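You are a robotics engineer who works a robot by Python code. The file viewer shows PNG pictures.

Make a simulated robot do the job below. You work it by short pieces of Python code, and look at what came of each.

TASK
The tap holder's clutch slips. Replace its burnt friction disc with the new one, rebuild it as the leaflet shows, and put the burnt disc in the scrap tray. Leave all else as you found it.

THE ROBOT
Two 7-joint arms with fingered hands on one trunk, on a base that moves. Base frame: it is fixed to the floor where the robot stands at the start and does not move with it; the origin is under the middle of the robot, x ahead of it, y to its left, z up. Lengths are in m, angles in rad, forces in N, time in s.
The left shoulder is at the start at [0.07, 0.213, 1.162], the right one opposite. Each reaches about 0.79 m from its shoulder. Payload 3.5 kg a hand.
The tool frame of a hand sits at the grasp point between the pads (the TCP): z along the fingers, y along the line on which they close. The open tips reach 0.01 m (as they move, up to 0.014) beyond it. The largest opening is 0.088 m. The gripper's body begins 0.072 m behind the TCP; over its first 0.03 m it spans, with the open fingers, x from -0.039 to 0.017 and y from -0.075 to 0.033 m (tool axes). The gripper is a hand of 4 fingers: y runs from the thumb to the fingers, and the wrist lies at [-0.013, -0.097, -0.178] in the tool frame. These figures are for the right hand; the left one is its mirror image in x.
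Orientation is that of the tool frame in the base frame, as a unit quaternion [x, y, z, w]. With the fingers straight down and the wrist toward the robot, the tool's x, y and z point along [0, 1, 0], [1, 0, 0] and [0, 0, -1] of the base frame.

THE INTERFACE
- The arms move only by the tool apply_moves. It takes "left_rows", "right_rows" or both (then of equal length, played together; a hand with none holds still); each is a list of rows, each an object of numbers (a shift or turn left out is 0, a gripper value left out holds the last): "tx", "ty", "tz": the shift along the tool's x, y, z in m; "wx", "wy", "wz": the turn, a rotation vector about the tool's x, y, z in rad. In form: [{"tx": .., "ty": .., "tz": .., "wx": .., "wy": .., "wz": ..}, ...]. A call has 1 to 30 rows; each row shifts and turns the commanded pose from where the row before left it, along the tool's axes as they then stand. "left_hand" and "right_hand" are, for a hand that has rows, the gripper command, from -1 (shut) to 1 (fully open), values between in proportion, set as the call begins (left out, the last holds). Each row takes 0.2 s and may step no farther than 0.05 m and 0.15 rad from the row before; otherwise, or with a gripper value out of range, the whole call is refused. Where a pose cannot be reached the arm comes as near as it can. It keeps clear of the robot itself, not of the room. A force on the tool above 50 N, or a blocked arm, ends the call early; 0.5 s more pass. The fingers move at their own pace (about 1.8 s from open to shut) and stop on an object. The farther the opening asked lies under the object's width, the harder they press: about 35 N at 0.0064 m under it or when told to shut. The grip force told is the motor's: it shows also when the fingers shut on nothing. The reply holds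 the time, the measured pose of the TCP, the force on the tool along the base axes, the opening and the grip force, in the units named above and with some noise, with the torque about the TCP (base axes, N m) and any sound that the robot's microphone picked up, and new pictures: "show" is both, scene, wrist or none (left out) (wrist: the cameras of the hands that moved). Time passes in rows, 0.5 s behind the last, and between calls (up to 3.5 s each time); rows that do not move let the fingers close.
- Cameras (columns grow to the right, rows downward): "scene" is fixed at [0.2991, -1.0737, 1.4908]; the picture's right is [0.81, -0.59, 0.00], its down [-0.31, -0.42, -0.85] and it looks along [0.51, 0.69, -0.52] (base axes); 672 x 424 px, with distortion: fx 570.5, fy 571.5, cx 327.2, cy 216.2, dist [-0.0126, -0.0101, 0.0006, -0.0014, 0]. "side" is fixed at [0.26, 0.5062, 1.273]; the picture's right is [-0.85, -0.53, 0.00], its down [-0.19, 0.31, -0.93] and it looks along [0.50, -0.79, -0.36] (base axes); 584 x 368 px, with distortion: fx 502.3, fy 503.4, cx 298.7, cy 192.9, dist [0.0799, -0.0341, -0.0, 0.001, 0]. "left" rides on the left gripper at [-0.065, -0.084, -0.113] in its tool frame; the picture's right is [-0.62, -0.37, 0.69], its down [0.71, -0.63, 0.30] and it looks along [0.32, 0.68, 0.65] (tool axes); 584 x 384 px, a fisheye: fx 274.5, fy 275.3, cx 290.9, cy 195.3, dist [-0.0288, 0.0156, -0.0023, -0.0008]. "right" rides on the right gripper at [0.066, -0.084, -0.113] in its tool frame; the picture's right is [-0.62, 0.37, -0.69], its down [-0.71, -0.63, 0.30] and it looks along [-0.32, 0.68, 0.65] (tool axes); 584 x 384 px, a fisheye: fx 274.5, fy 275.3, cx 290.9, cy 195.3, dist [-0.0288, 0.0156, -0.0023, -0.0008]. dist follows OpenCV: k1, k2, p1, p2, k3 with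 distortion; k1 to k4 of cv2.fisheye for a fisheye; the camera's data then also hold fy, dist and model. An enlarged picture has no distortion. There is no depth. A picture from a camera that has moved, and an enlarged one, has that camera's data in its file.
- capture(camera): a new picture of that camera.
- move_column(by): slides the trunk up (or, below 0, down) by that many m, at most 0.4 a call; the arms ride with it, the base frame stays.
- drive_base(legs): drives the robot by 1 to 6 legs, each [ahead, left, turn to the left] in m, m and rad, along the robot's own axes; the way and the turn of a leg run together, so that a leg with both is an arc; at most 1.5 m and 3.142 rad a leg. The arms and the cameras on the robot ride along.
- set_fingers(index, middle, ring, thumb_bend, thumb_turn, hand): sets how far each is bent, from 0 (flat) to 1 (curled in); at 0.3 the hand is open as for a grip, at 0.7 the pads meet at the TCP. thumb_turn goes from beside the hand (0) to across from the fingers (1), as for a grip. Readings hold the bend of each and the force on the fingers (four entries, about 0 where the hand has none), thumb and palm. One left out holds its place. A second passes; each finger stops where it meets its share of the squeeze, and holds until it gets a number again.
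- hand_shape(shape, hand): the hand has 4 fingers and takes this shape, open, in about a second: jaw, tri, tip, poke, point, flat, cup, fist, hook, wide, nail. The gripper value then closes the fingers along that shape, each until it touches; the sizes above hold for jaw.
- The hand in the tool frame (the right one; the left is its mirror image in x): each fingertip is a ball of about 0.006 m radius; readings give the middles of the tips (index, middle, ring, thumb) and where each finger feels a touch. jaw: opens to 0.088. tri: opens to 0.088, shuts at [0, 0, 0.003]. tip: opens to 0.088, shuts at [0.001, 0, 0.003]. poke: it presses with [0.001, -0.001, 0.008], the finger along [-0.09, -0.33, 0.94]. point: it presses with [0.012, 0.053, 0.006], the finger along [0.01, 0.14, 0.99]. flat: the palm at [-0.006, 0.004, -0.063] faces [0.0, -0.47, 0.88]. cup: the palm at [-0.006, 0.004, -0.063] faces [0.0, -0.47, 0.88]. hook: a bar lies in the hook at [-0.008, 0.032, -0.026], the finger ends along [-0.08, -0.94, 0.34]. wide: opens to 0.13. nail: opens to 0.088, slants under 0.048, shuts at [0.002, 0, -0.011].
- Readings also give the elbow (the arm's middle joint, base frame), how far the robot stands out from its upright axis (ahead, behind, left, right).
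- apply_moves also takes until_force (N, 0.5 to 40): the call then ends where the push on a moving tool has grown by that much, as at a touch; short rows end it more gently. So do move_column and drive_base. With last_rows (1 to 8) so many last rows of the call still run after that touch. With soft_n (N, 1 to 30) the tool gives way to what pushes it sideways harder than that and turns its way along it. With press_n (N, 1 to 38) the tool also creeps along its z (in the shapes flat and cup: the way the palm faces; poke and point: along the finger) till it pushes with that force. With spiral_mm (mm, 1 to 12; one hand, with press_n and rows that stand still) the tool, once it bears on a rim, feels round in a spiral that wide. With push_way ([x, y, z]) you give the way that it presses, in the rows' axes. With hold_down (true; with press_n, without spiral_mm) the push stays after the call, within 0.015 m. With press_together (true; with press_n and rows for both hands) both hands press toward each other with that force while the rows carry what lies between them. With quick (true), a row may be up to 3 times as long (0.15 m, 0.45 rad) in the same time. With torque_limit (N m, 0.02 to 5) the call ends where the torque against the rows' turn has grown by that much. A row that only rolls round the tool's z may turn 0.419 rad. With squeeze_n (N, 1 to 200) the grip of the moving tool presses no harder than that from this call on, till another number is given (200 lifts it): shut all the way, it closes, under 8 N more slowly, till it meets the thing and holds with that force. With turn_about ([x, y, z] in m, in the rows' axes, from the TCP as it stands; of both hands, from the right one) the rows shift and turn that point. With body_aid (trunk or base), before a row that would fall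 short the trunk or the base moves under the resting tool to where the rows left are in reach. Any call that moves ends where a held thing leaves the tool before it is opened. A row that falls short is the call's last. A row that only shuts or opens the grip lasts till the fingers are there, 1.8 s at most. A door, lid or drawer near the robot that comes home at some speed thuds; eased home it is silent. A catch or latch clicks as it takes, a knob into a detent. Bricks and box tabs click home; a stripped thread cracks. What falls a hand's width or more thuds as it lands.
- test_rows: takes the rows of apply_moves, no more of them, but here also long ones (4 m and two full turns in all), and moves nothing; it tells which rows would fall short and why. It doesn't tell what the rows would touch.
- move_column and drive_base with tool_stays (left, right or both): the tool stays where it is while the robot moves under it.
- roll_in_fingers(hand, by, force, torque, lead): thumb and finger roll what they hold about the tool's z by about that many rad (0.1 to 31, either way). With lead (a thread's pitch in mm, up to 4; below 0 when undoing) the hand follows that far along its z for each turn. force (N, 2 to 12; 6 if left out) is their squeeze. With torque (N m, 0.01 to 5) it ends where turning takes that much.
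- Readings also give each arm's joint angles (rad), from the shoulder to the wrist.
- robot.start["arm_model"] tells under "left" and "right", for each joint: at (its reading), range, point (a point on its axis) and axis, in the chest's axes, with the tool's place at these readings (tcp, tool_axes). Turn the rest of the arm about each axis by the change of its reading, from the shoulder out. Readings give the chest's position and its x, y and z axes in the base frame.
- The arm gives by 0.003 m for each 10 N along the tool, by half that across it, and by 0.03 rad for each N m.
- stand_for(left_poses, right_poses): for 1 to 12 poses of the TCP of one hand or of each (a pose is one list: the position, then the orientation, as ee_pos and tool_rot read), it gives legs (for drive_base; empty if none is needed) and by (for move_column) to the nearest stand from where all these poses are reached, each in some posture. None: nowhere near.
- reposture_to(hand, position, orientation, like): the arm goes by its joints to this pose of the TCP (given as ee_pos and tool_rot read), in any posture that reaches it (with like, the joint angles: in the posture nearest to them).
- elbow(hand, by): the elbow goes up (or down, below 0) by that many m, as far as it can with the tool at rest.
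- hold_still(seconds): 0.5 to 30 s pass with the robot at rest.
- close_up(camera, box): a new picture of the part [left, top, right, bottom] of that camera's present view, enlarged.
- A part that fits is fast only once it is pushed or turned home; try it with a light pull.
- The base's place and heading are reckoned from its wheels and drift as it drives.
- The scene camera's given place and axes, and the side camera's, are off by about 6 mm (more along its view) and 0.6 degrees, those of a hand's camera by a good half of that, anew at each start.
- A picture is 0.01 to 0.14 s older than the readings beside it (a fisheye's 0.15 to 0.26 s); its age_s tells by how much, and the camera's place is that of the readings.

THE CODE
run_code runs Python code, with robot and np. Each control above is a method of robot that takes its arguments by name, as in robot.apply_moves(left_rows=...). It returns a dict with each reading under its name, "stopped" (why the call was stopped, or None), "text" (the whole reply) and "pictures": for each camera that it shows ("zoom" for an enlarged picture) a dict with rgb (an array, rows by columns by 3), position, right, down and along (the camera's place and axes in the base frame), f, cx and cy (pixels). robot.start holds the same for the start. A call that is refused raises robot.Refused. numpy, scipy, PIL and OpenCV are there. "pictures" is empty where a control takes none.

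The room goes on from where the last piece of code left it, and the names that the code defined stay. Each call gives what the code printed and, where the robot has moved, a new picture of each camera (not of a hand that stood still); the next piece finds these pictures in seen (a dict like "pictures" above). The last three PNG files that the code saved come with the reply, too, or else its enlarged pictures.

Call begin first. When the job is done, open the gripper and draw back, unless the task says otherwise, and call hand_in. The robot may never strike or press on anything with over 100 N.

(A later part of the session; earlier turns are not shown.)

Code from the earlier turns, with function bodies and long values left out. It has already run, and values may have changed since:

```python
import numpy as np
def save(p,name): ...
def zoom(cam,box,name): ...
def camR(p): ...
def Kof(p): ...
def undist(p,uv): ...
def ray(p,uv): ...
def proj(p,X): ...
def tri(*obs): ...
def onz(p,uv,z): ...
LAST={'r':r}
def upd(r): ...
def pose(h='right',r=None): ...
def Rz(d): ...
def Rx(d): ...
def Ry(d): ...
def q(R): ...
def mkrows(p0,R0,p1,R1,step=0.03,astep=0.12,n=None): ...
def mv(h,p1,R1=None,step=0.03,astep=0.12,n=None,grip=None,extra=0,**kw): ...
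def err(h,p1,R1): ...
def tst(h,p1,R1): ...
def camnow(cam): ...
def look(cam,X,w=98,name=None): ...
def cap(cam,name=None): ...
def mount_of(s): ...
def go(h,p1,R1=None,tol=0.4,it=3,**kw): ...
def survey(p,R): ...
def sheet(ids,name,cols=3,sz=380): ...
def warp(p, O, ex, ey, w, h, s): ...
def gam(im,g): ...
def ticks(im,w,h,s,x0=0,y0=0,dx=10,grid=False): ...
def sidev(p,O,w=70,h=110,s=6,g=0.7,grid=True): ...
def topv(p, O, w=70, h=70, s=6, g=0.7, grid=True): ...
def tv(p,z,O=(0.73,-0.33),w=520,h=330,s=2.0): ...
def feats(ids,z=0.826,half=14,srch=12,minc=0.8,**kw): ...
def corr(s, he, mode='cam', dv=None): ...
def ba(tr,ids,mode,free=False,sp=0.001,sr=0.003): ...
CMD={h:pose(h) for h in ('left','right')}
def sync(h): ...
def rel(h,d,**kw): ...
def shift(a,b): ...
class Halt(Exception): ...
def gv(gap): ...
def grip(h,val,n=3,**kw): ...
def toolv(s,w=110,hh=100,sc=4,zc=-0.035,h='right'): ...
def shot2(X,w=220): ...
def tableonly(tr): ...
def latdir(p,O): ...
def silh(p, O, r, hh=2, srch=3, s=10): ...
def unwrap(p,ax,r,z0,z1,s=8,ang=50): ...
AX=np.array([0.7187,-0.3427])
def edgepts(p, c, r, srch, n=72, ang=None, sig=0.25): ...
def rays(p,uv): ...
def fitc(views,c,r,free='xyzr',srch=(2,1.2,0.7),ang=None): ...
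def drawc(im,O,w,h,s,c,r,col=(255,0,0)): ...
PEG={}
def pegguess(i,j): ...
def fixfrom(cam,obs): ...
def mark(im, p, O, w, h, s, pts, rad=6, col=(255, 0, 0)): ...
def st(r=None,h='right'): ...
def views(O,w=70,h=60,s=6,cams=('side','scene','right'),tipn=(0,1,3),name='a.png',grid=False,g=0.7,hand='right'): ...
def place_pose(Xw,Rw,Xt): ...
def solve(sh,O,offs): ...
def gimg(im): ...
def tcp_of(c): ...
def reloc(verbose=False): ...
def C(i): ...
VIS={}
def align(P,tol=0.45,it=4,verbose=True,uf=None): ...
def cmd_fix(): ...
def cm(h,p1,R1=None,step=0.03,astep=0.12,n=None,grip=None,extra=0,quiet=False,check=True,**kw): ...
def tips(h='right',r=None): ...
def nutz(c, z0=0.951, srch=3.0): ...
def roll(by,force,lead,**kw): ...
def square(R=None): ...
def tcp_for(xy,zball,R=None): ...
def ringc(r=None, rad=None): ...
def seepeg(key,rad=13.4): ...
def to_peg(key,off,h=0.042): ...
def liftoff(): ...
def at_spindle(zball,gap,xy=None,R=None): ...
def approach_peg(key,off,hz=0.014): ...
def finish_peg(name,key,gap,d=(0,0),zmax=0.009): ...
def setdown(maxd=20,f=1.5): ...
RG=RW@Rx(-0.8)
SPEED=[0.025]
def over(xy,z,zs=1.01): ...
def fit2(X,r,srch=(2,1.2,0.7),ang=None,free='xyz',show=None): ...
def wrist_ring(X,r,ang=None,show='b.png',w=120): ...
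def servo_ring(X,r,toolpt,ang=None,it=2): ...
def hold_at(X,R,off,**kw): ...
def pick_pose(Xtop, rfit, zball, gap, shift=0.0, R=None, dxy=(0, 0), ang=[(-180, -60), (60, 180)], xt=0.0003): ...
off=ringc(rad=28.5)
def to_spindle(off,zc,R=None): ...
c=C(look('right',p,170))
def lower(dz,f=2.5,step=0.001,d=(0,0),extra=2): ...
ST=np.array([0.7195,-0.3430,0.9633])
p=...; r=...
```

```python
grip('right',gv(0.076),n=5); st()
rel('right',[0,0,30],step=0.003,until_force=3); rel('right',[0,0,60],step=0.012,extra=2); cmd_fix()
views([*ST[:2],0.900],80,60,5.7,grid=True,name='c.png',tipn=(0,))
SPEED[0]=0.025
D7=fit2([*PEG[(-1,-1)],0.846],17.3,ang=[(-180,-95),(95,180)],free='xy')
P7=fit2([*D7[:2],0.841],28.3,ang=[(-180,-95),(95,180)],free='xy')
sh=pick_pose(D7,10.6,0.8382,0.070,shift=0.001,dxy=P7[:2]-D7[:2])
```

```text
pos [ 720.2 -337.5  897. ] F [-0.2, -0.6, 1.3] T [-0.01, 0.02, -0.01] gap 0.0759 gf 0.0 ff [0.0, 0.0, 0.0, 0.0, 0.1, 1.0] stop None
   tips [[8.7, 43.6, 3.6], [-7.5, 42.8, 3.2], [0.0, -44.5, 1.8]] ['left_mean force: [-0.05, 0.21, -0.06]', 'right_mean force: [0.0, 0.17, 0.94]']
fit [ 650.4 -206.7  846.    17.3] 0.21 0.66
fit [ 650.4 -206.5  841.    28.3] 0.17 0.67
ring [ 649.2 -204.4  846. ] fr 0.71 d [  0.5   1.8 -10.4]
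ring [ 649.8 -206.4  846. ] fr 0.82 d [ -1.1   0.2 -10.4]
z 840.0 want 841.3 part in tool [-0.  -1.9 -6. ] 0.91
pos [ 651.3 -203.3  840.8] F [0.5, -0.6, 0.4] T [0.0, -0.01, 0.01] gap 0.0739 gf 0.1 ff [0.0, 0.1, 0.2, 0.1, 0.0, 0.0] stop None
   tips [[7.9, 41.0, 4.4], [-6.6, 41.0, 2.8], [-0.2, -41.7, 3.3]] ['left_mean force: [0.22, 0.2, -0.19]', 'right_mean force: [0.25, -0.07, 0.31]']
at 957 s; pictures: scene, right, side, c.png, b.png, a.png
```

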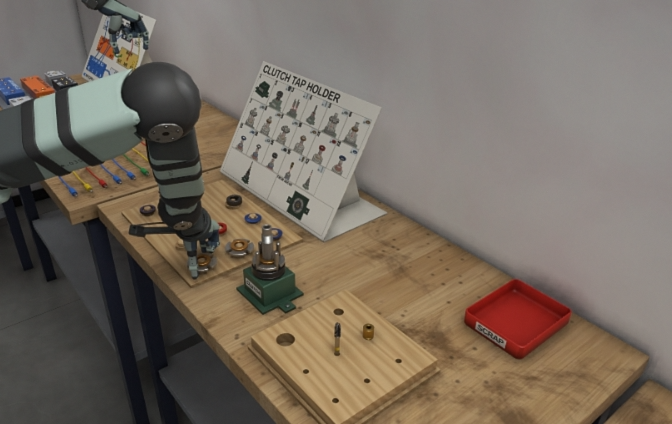

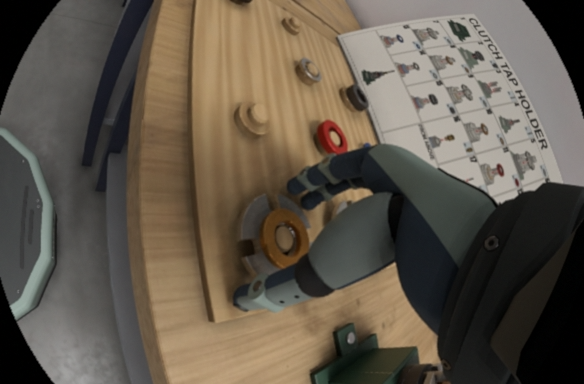

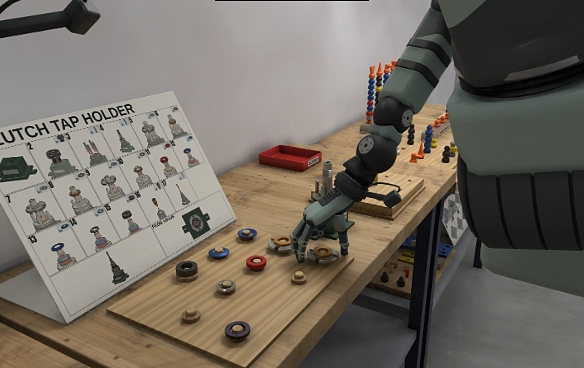

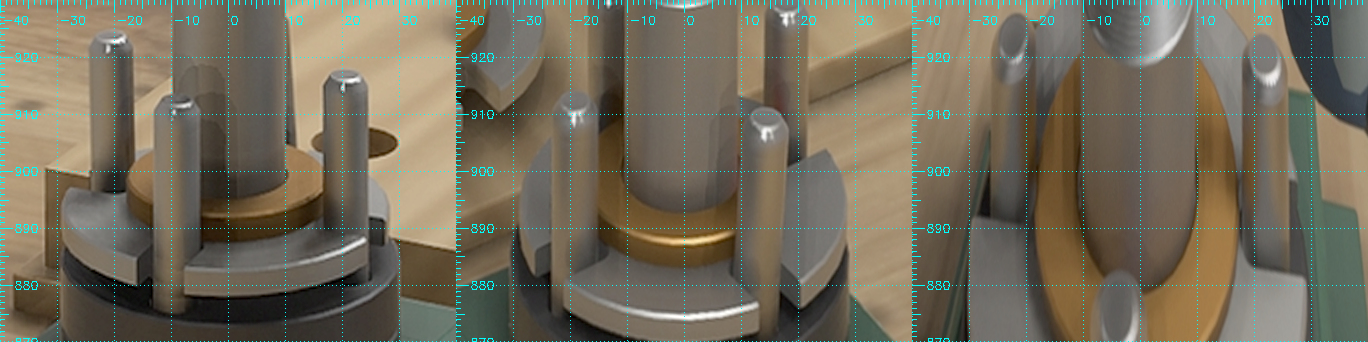

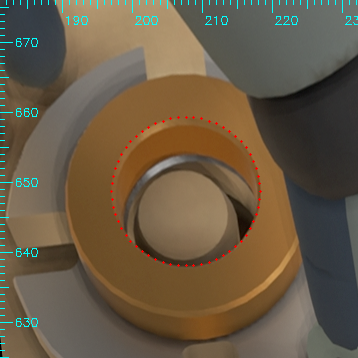

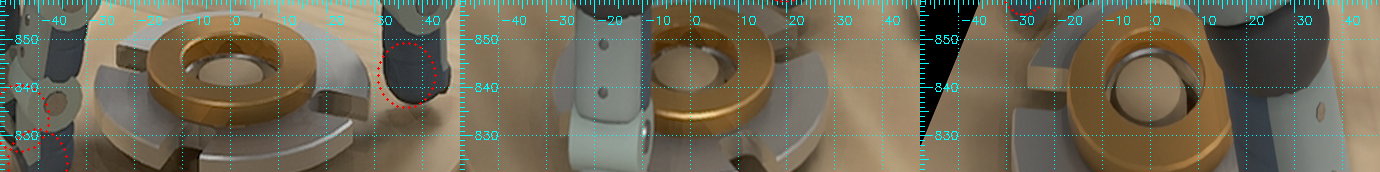

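```python
def take(sq,rad):
    r=grip('right',-1,n=8,squeeze_n=sq); st()
    r=rel('right',[0,0,15],step=0.002,until_force=4,extra=1); st()
    return ringc(rad=rad)
off=take(8,28.5)
SPEED[0]=0.012
p,R=to_spindle(off,0.972); st()
sh=views([*ST[:2],0.968],80,50,5.7,grid=True)
c=C(look('right',p,170))
sheet([topv(c,[*ST[:2],0.9745],70,70,7,g=0.6),topv(c,[*ST[:2],0.9213],70,70,7,g=0.6)],'b.png',sz=None)
```

```text
pos [ 651.3 -203.4  840.8] F [0.1, 1.0, -0.2] T [0.02, 0.02, 0.0] gap 0.0526 gf 8.0 ff [3.5, 4.4, 0.0, 0.0, 7.9, 0.0] stop None
   tips [[7.1, 30.2, 4.4], [-7.0, 30.2, 2.7], [-0.6, -34.6, 3.0]] ['left_mean force: [0.03, -0.01, -0.12]', 'right_mean force: [-0.06, 0.13, 0.1]', 'right_touch: [[0.006, 0.0254, 0.0047], [-0.0073, 0.0257, 0.0035], -, [-0.0001, -0.0315, 0.0028]]']
pos [ 649.2 -203.3  856.4] F [0.4, -0.3, -1.5] T [-0.02, -0.01, 0.0] gap 0.0512 gf 7.4 ff [3.5, 4.4, 0.0, 0.1, 8.1, 0.1] stop None
   tips [[7.1, 30.2, 4.4], [-7.0, 30.2, 2.7], [1.2, -35.4, 1.7]] ['right_touch: [[0.0065, 0.0256, 0.0041], [-0.007, 0.0257, 0.0022], -, [-0.0009, -0.0305, 0.0028]]']
touch [[6.9, 25.5, 3.4], [-6.9, 26.1, 3.0], [-0.4, -31.4, 2.2]] centre -0.2 -2.2 res [0.3 0.4 0.7]
aligned [ 720.7 -341.7  975.6] err [ 0.2  0.4 -0.7] n 65 it 3
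pos [ 720.1 -342.9  976. ] F [-0.2, 0.1, 0.1] T [-0.04, -0.01, -0.02] gap 0.0499 gf 7.6 ff [3.8, 4.3, 0.0, 0.0, 8.0, 0.1] stop None
   tips [[6.7, 28.3, 3.0], [-6.9, 30.6, 2.9], [1.1, -35.6, 1.6]] ['left_mean force: [0.18, -0.01, -0.36]', 'right_mean force: [-0.21, 0.14, -1.02]', 'right_touch: [[0.0071, 0.0243, 0.0037], [-0.0075, 0.0257, 0.0029], -, [0.0005, -0.0303, 0.0017]]']
at 981 s; pictures: scene, right, side, a.png, b.png
```

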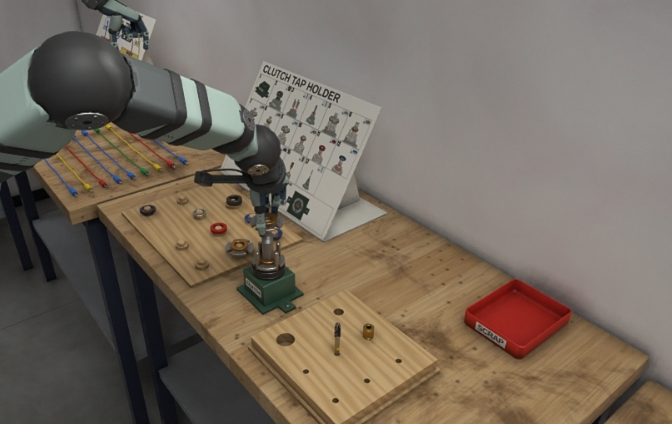

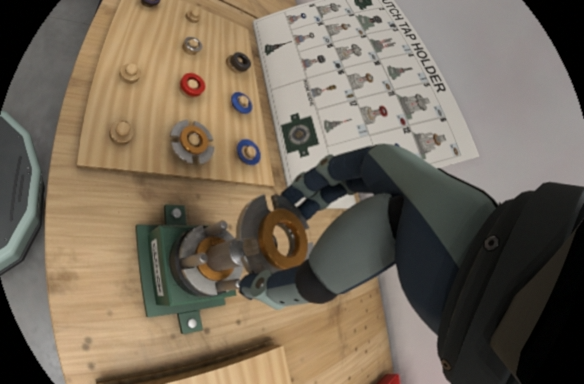

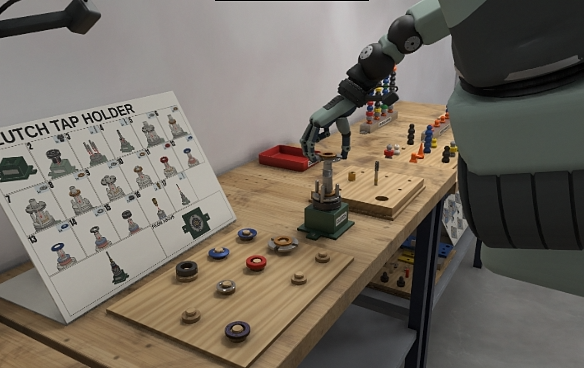

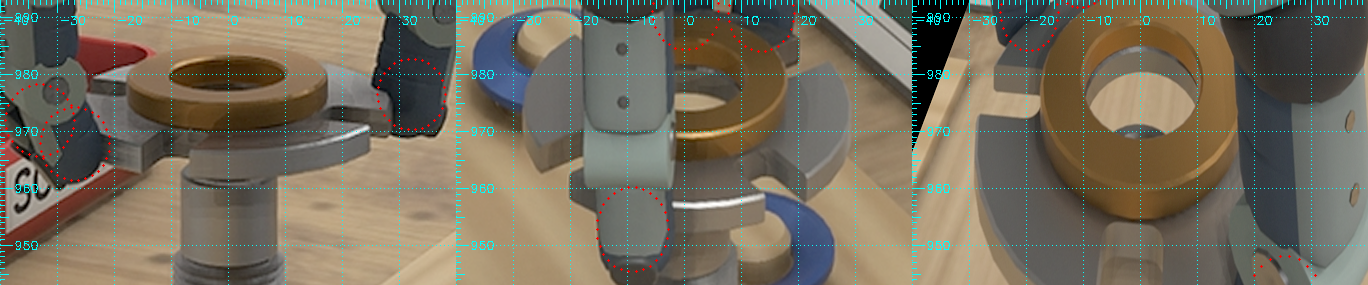

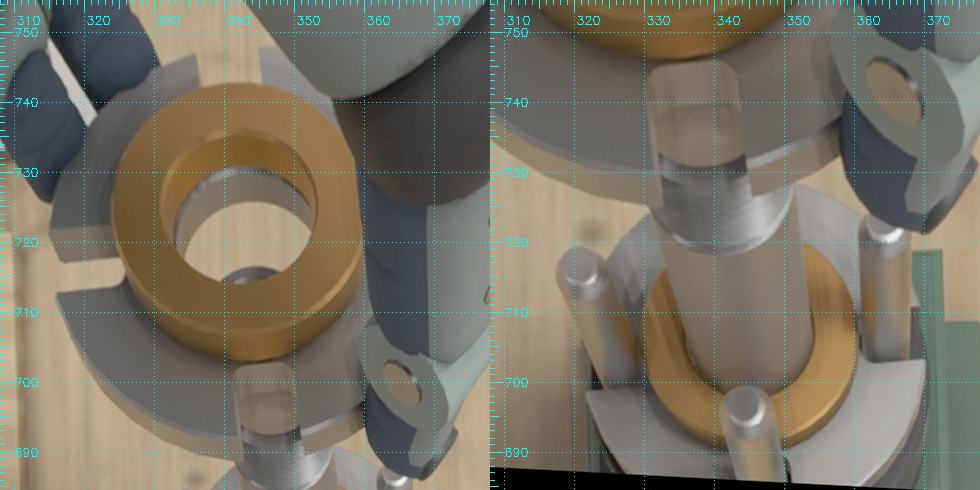

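```python
st()
```

```text
pos [ 720.1 -342.9  976. ] F [-0.2, 0.1, 0.1] T [-0.04, -0.01, -0.02] gap 0.0499 gf 7.6 ff [3.8, 4.3, 0.0, 0.0, 8.0, 0.1] stop None
   tips [[6.7, 28.3, 3.0], [-6.9, 30.6, 2.9], [1.1, -35.6, 1.6]] ['left_mean force: [0.18, -0.01, -0.36]', 'right_mean force: [-0.21, 0.14, -1.02]', 'right_touch: [[0.0071, 0.0243, 0.0037], [-0.0075, 0.0257, 0.0029], -, [0.0005, -0.0303, 0.0017]]']
at 981 s; pictures: none, as the robot has not moved
```

```python
r,p=lower(16)
if not r['stopped']:
    r,p=lower(14,d=(-0.3,0))
if not r['stopped']:
    r,p=lower(15,d=(-0.4,0))
sh=views([*AX,p[2]-0.008],84,50,5.5,grid=True)
```

```text
lower 16 -> [ 720.4 -340.6  960.4] F [-0.58, 0.49, -0.69] stop None touch [[0.0075, 0.0246, 0.003], [-0.007, 0.0262, 0.0031], None, [-0.0001, -0.0312, 0.0021]]
lower 14 -> [ 720.6 -341.1  947.2] F [0.17, 0.36, -0.98] stop None touch [[0.0064, 0.0242, 0.0029], [-0.0066, 0.0261, 0.0026], None, [-0.0002, -0.0313, 0.003]]
lower 15 -> [ 720.9 -340.6  932.8] F [-0.8, 0.44, -0.83] stop None touch [[0.0073, 0.0247, 0.0032], [-0.0065, 0.0264, 0.0032], None, [0.0008, -0.0314, 0.0024]]
at 992 s; pictures: scene, right, side, a.png
```

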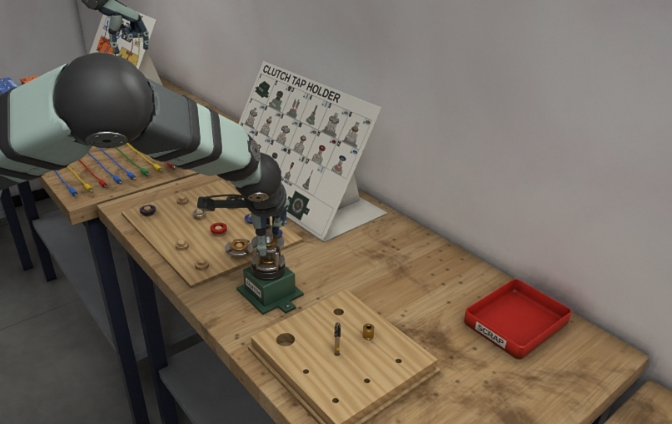

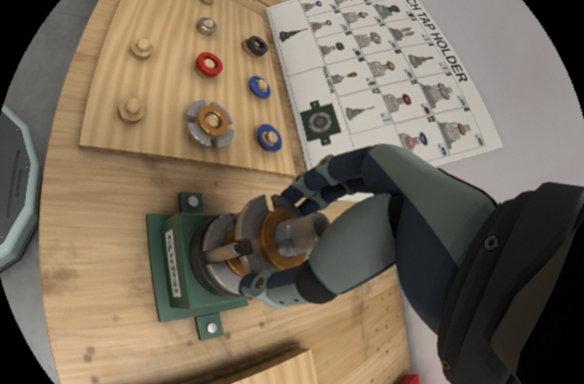

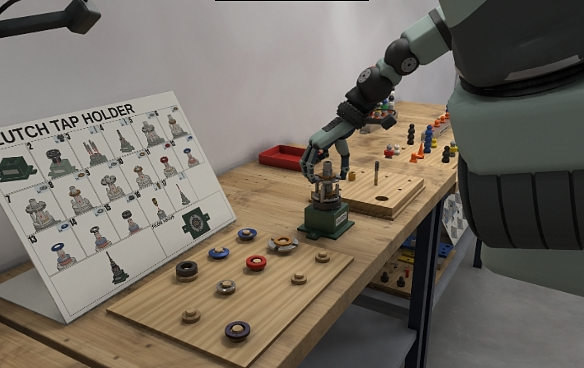

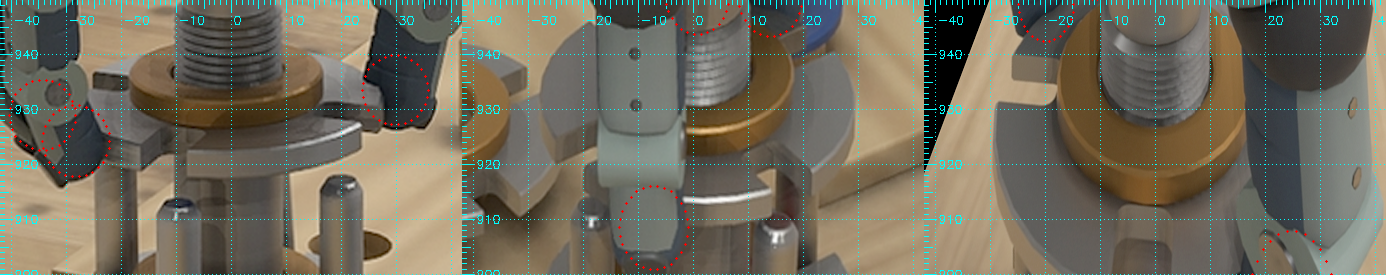

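```python
rel('right',[-0.6,-0.8,0],n=1,extra=2)
r,p=lower(14,step=0.0007)
sh=views([*AX,p[2]-0.008],84,50,5.5,grid=True)
```

```text
lower 14 -> [ 720.6 -341.   918.2] F [-0.49, -0.17, -1.18] stop None touch [[0.0068, 0.0262, 0.0038], [-0.0066, 0.0259, 0.003], None, [-0.0002, -0.0303, 0.003]]
at 998 s; pictures: scene, right, side, a.png
```

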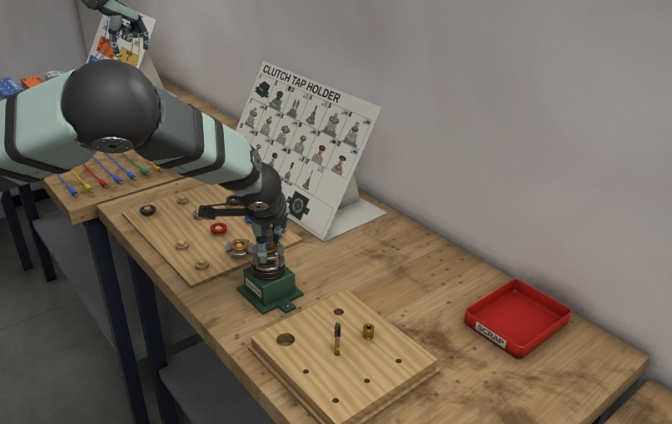

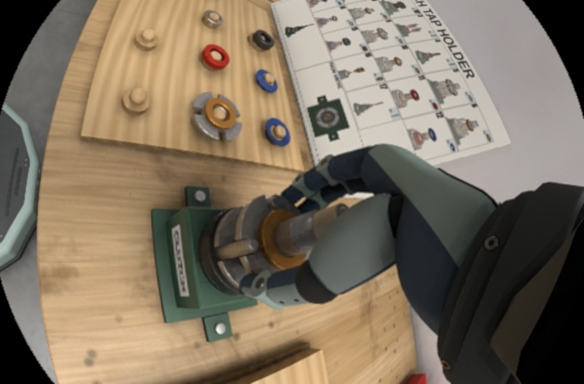

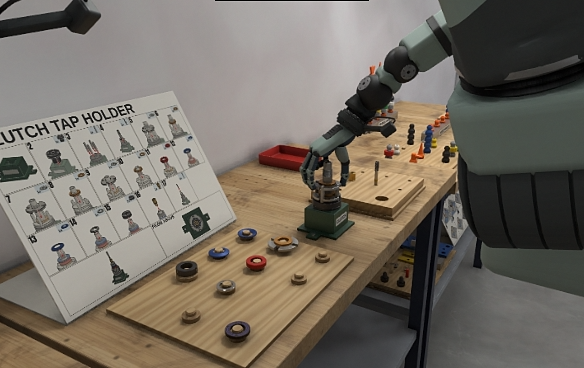

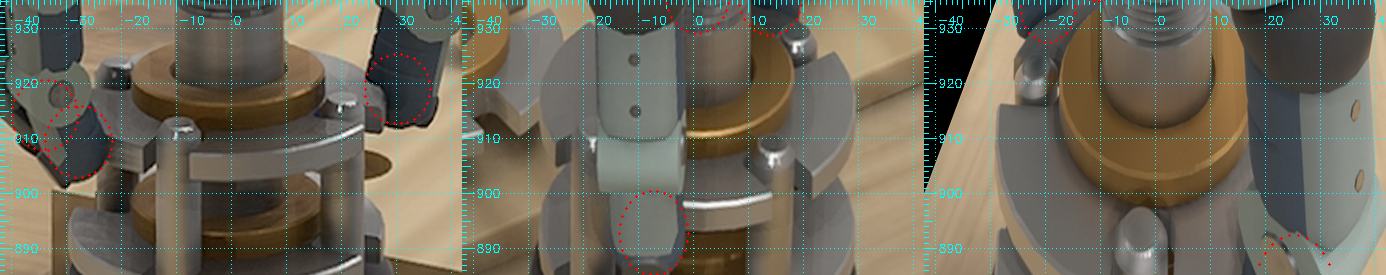

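```python
r,p=lower(15,step=0.0007,f=2.0)
sh=views([*AX,0.903],84,50,5.5,grid=True)
```

```text
lower 15 -> [ 720.4 -341.1  905.4] F [0.13, 0.17, 0.27] stop force touch [[0.0065, 0.0253, 0.0026], [-0.0063, 0.0256, 0.0029], None, [0.0001, -0.0312, 0.0035]]
at 1003 s; pictures: scene, right, side, a.png
```

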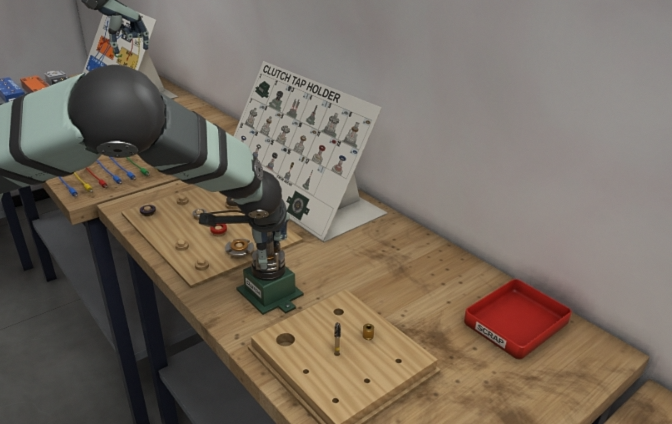

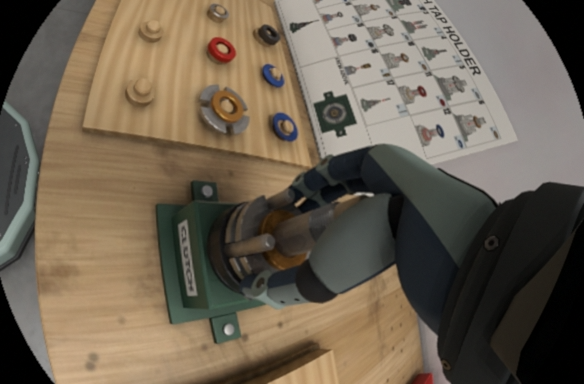

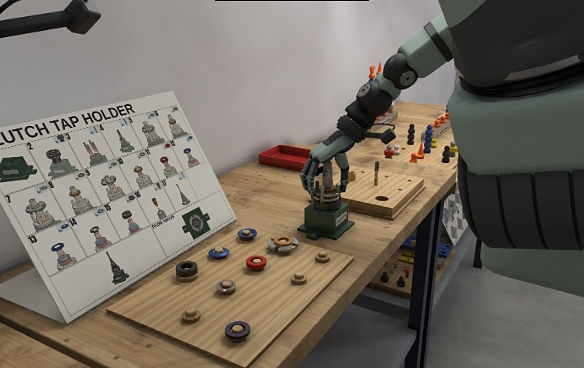

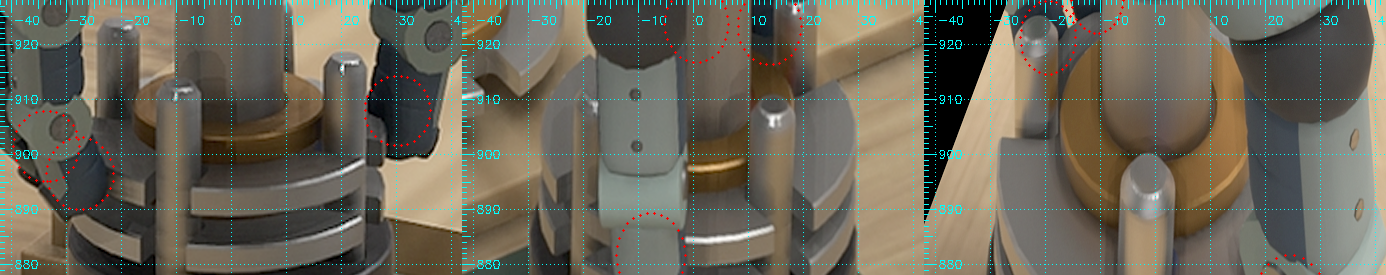

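```python
grip('right',gv(0.072),n=5); st()
rel('right',[0,0,30],step=0.003,until_force=3); rel('right',[0,0,60],step=0.012,extra=3); print(cmd_fix())
sh=views([*AX,0.903],84,50,5.5,grid=True,name='c.png',cams=('side','scene'))
key=(0,-1); print(PEG[key])
D=fit2([*PEG[key],0.846],17.3,free='xy',show='b.png')
P=fit2([*PEG[key],0.841],28.3,free='xy',ang=[(-180,-95),(95,180)],show='a.png')
```

```text
pos [ 720.4 -338.5  904.6] F [-0.4, 0.2, -0.1] T [0.0, -0.01, -0.01] gap 0.0724 gf 0.1 ff [0.0, 0.0, 0.1, 0.1, 0.1, 0.0] stop None
   tips [[9.0, 42.3, 3.1], [-7.2, 42.0, 3.2], [0.2, -42.9, 1.5]] ['left_mean force: [-0.01, 0.1, -0.14]', 'right_mean force: [-0.24, 0.2, 0.11]']
[ 0.7195 -0.3405  0.9942]
[ 0.734  -0.2031]
fit [ 734.1 -203.6  846.    17.3] 0.24 0.56
fit [ 734.5 -203.7  841.    28.3] 0.23 0.65
at 1010 s; pictures: scene, right, side, c.png, b.png, a.png
```

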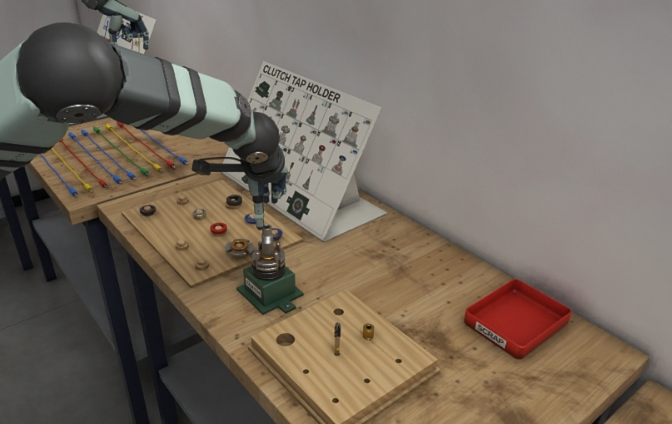

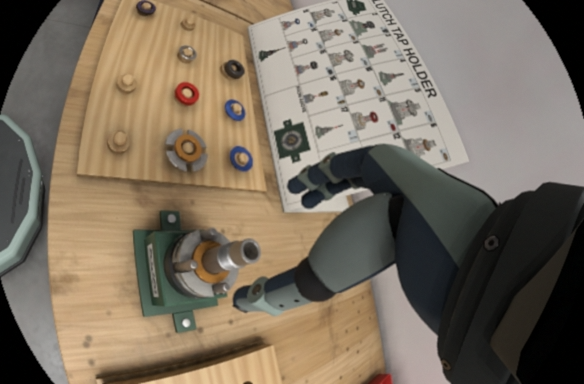

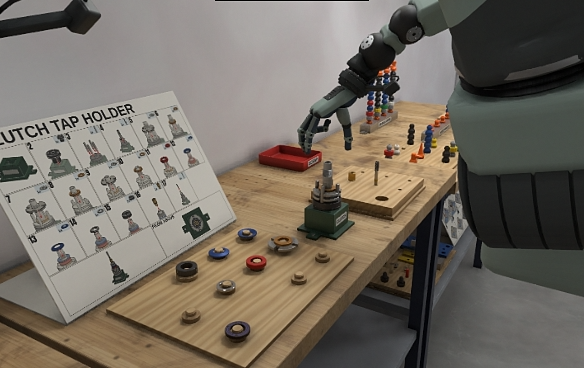

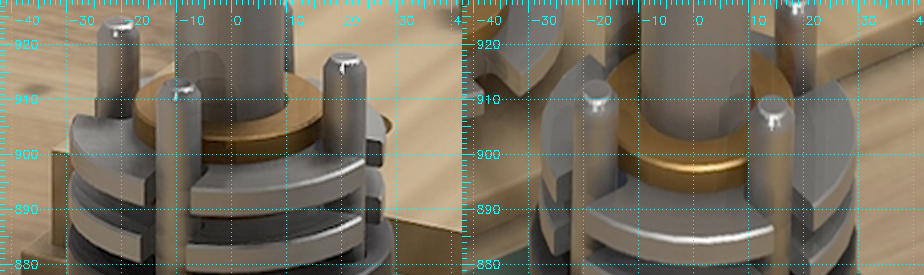

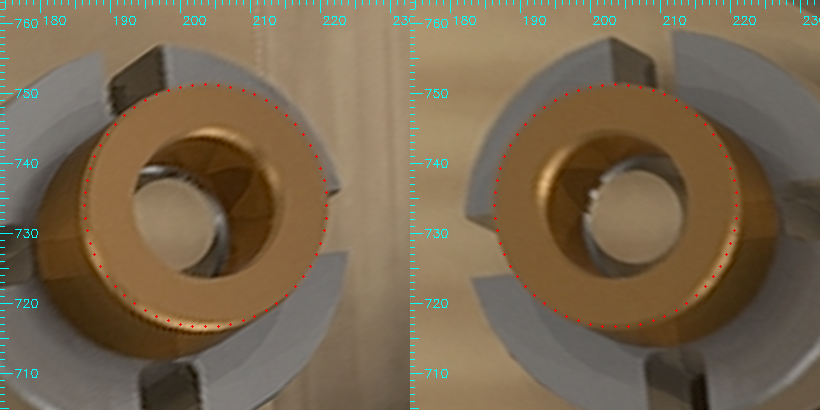

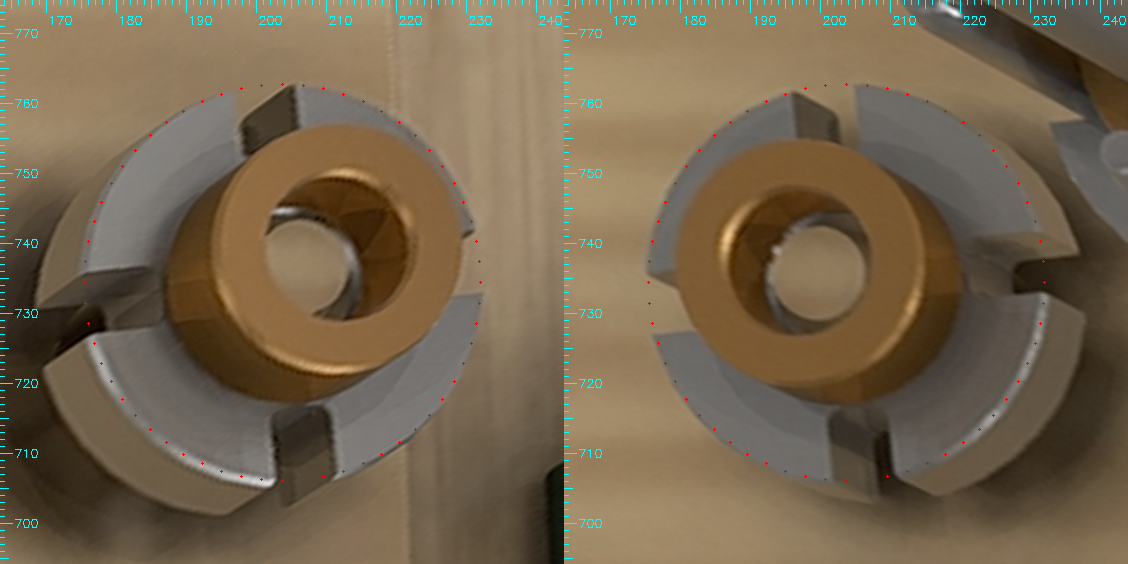

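```python
SPEED[0]=0.025
sh=pick_pose(D,10.6,0.8382,0.070,shift=0.001,dxy=(P-D)[:2])
```

```text
ring [ 734.2 -202.2  846. ] fr 0.93 d [ 0.3  2.2 -9.6]
ring [ 733.2 -203.   846. ] fr 0.87 d [-1.2  0.3 -8.8]
z 841.7 want 841.3 part in tool [ 0.4 -1.2 -4.3] 0.86
pos [ 735.3 -201.9  842. ] F [0.6, -0.1, -0.2] T [0.02, -0.01, -0.03] gap 0.0713 gf 0.0 ff [0.0, 0.1, 0.0, 0.0, 0.0, 0.0] stop None
   tips [[6.5, 40.9, 4.3], [-7.5, 40.6, 4.1], [-0.1, -42.1, 3.3]] ['left_mean force: [-0.2, -0.04, 0.02]', 'right_mean force: [0.26, 0.29, 0.08]']
at 1021 s; pictures: scene, right, side, b.png, a.png
```

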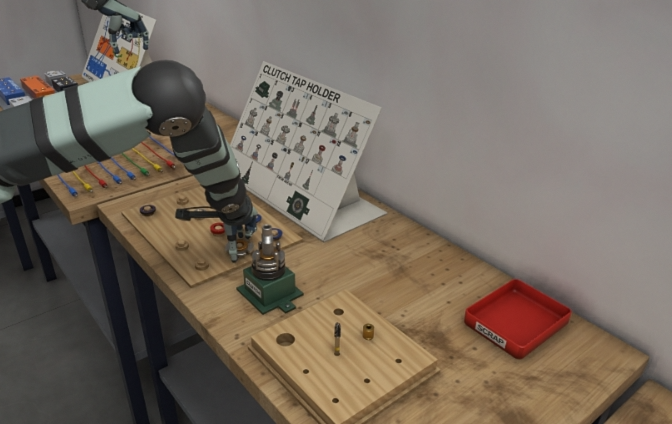

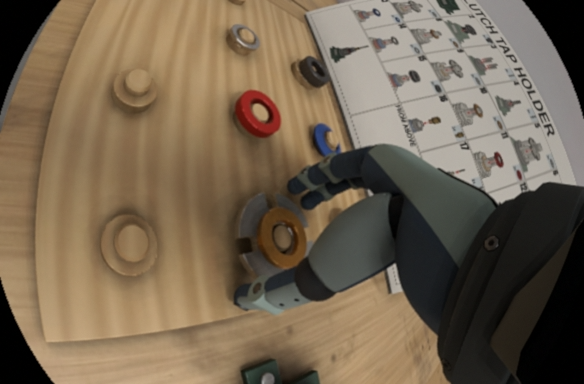

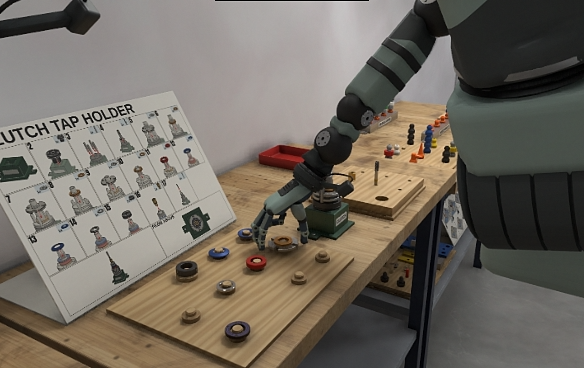

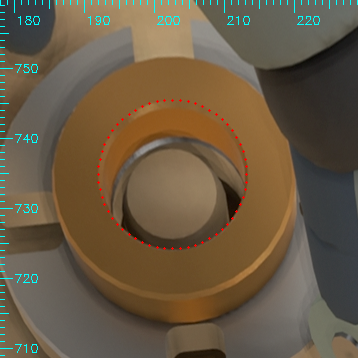

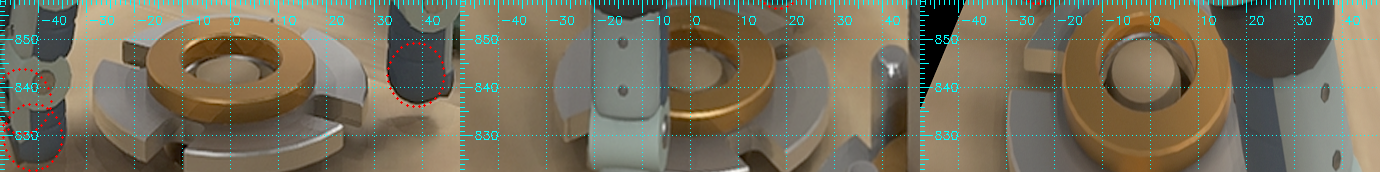

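```python
off=take(8,28.5); print(off)
sh=views([*P[:2],0.856],96,36,4.8,grid=True,name='b.png')
SPEED[0]=0.012
to_spindle(off,0.972)
sh=views([*ST[:2],0.970],84,50,5.5,grid=True)
```

```text
pos [ 735.4 -201.7  842.2] F [-0.5, 0.3, 0.6] T [-0.02, 0.01, 0.02] gap 0.0541 gf 8.3 ff [3.3, 3.9, 0.1, 0.0, 7.1, 0.0] stop None
   tips [[6.5, 31.2, 3.9], [-7.9, 31.7, 2.5], [0.2, -34.0, 2.9]] ['left_mean force: [-0.11, 0.0, 0.13]', 'right_mean force: [0.09, 0.03, 0.19]', 'right_touch: [[0.0061, 0.0265, 0.0035], [-0.0069, 0.0282, 0.0025], -, [0.0001, -0.0294, 0.0031]]']
pos [ 733.5 -201.   857.9] F [1.1, -0.4, -0.9] T [0.0, 0.02, -0.02] gap 0.0542 gf 7.7 ff [3.2, 4.1, 0.0, 0.0, 7.1, 0.1] stop None
   tips [[6.5, 31.2, 3.9], [-7.9, 31.7, 2.5], [0.2, -34.0, 2.9]] ['right_touch: [[0.0064, 0.0271, 0.0048], [-0.0067, 0.0264, 0.0031], -, [0.0001, -0.0294, 0.0022]]']
touch [[6.0, 26.9, 4.2], [-6.9, 26.8, 3.3], [-0.1, -28.9, 3.2]] centre -0.3 -0.7 res [-0.2 -0.1 -0.3]
[-0.0003 -0.0007  0.0036]
aligned [ 719.7 -342.5  975.8] err [ 0.   0.1 -0.3] n 64 it 2
at 1042 s; pictures: scene, right, side, b.png, a.png
```

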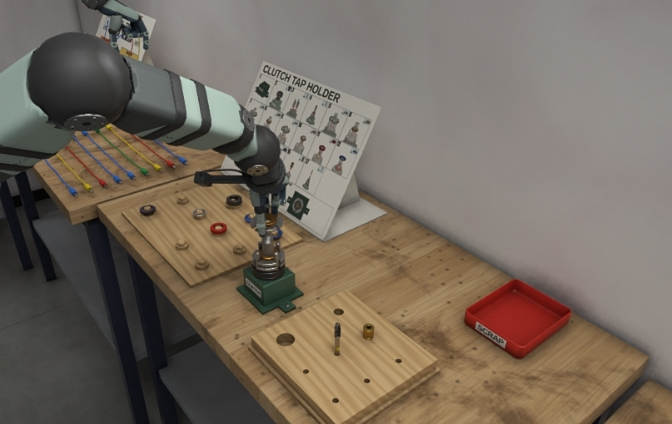

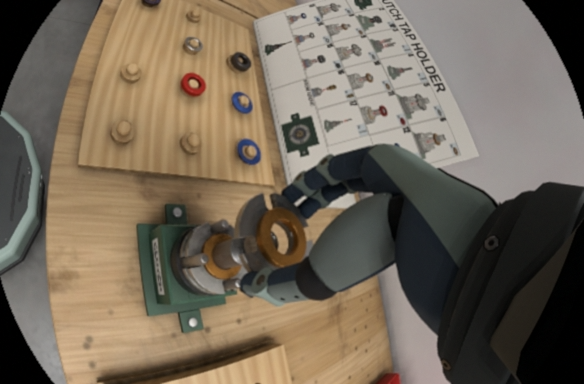

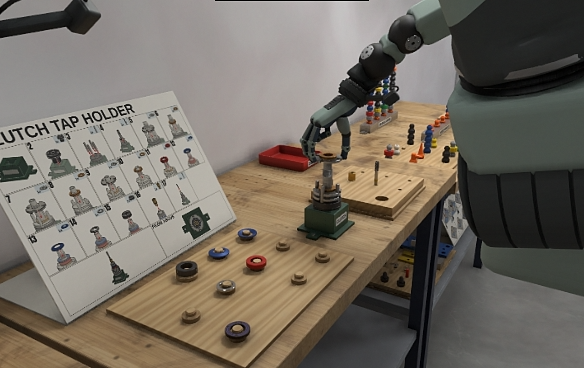

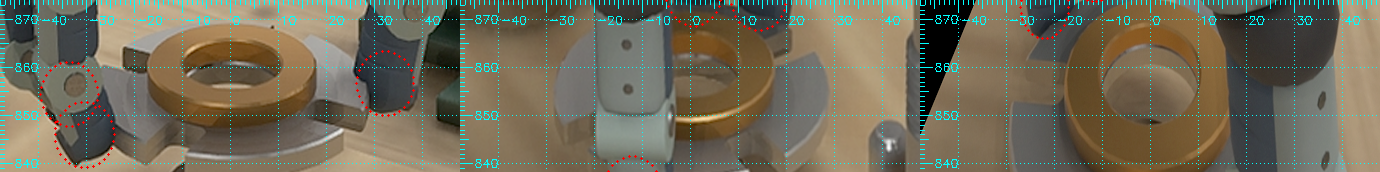

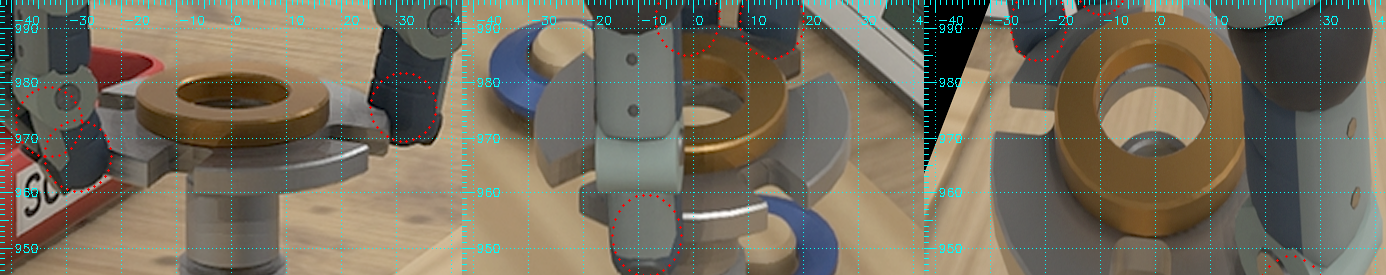

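```python
r,p=lower(16)
if not r['stopped']:
    r,p=lower(14,d=(-0.3,-0.2))
if not r['stopped']:
    r,p=lower(15,d=(-0.5,-0.3))
sh=views([*AX,p[2]-0.008],84,50,5.5,grid=True)
```

```text
lower 16 -> [ 720.2 -342.   960.7] F [0.12, -0.02, -1.04] stop None touch [[0.0068, 0.0272, 0.0042], [-0.0067, 0.0274, 0.0043], None, [0.0001, -0.0286, 0.0031]]
lower 14 -> [ 720.  -342.7  946.7] F [0.0, -0.02, -0.79] stop None touch [[0.006, 0.0274, 0.0029], [-0.006, 0.0273, 0.0034], None, [0.0009, -0.0294, 0.0031]]
lower 15 -> [ 720.  -341.6  932.4] F [-0.06, -0.65, -0.74] stop None touch [[0.0065, 0.0267, 0.003], [-0.0072, 0.0274, 0.0031], None, [-0.0001, -0.0301, 0.0031]]
at 1053 s; pictures: scene, right, side, a.png
```

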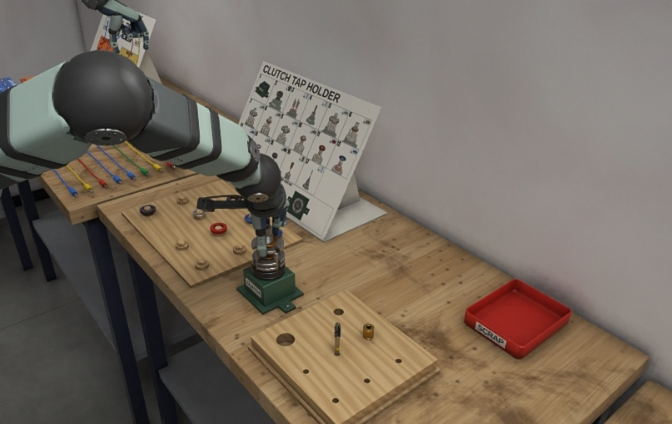

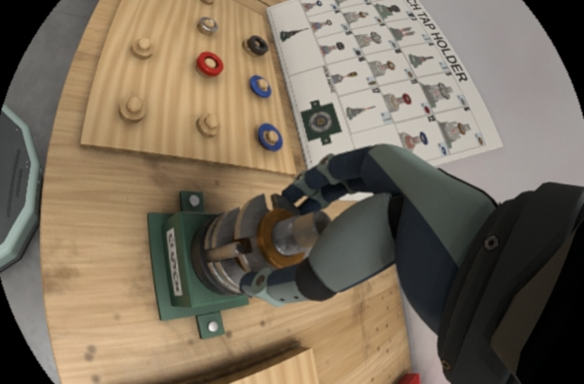

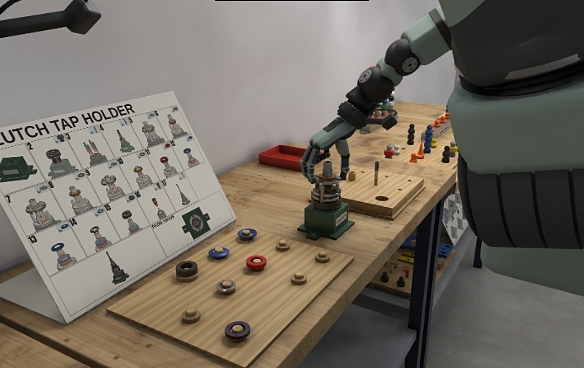

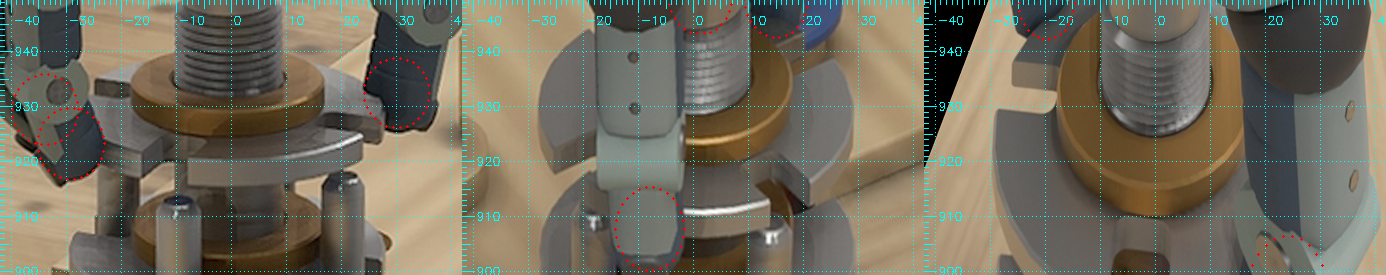

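```python
rel('right',[-0.3,-0.5,0],n=1,extra=2)
r,p=lower(19,step=0.0007,f=2.0)
sh=views([*AX,0.912],84,50,5.5,grid=True)
```

```text
lower 19 -> [ 719.9 -342.4  916.5] F [-0.14, 0.14, 0.15] stop force touch [[0.0077, 0.0266, 0.0032], [-0.0079, 0.0266, 0.0031], None, [0.0004, -0.0305, 0.0028]]
at 1060 s; pictures: scene, right, side, a.png
```

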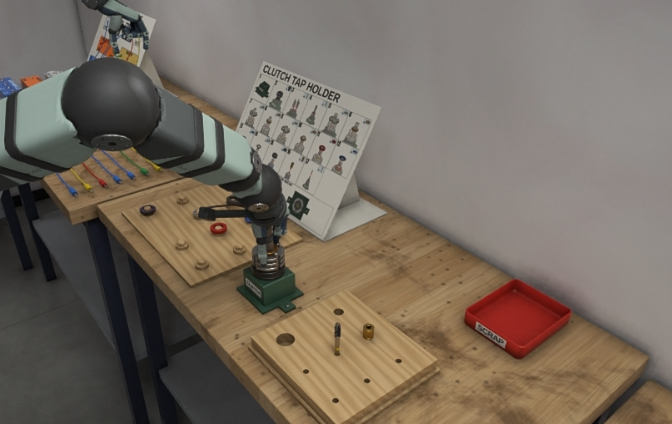

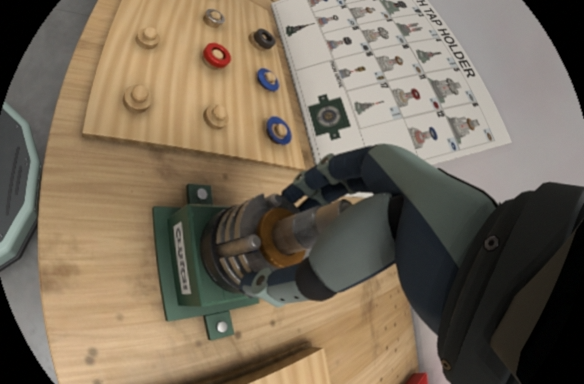

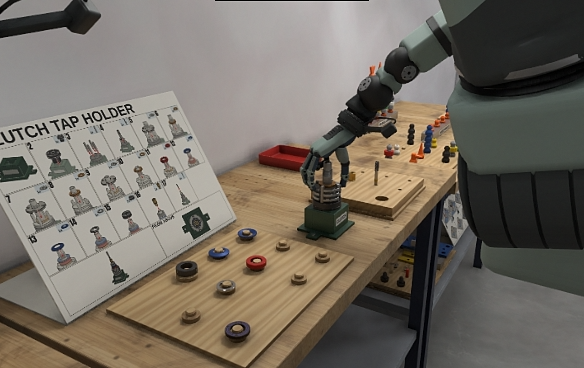

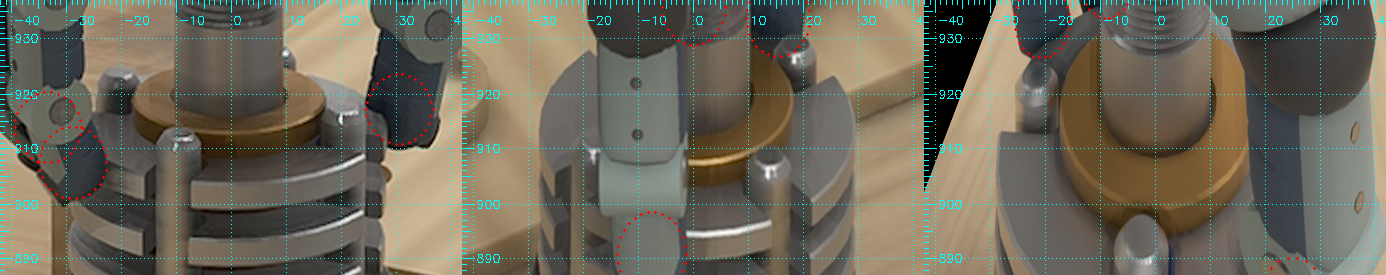

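```python
grip('right',gv(0.072),n=5); st()
rel('right',[0,0,25],step=0.003,until_force=3); rel('right',[0,0,55],step=0.012,extra=3); print(cmd_fix())
sh=views([*AX,0.908],84,56,5.5,grid=True,name='c.png',cams=('side','scene'))
key=(0,0); print(PEG[key])
D=fit2([*PEG[key],0.844],17.3,free='xy',show='b.png')
sh=views([*PEG[key],0.842],60,40,7,grid=True,name='a.png')
```

```text
pos [ 719.9 -341.3  917.1] F [0.6, -0.2, -0.4] T [0.01, 0.03, 0.04] gap 0.073 gf 0.0 ff [0.0, 0.0, 0.1, 0.0, 0.0, 0.0] stop None
   tips [[7.7, 41.2, 3.7], [-8.2, 41.9, 3.2], [-0.2, -42.6, 2.9]] ['left_mean force: [0.05, 0.08, 0.04]', 'right_mean force: [-0.06, -0.01, 0.13]']
[ 0.7194 -0.3422  0.997 ]
[ 0.7314 -0.1184]
fit [ 732.6 -117.8  844.    17.3] 0.29 0.51
at 1066 s; pictures: scene, right, side, c.png, b.png, a.png
```

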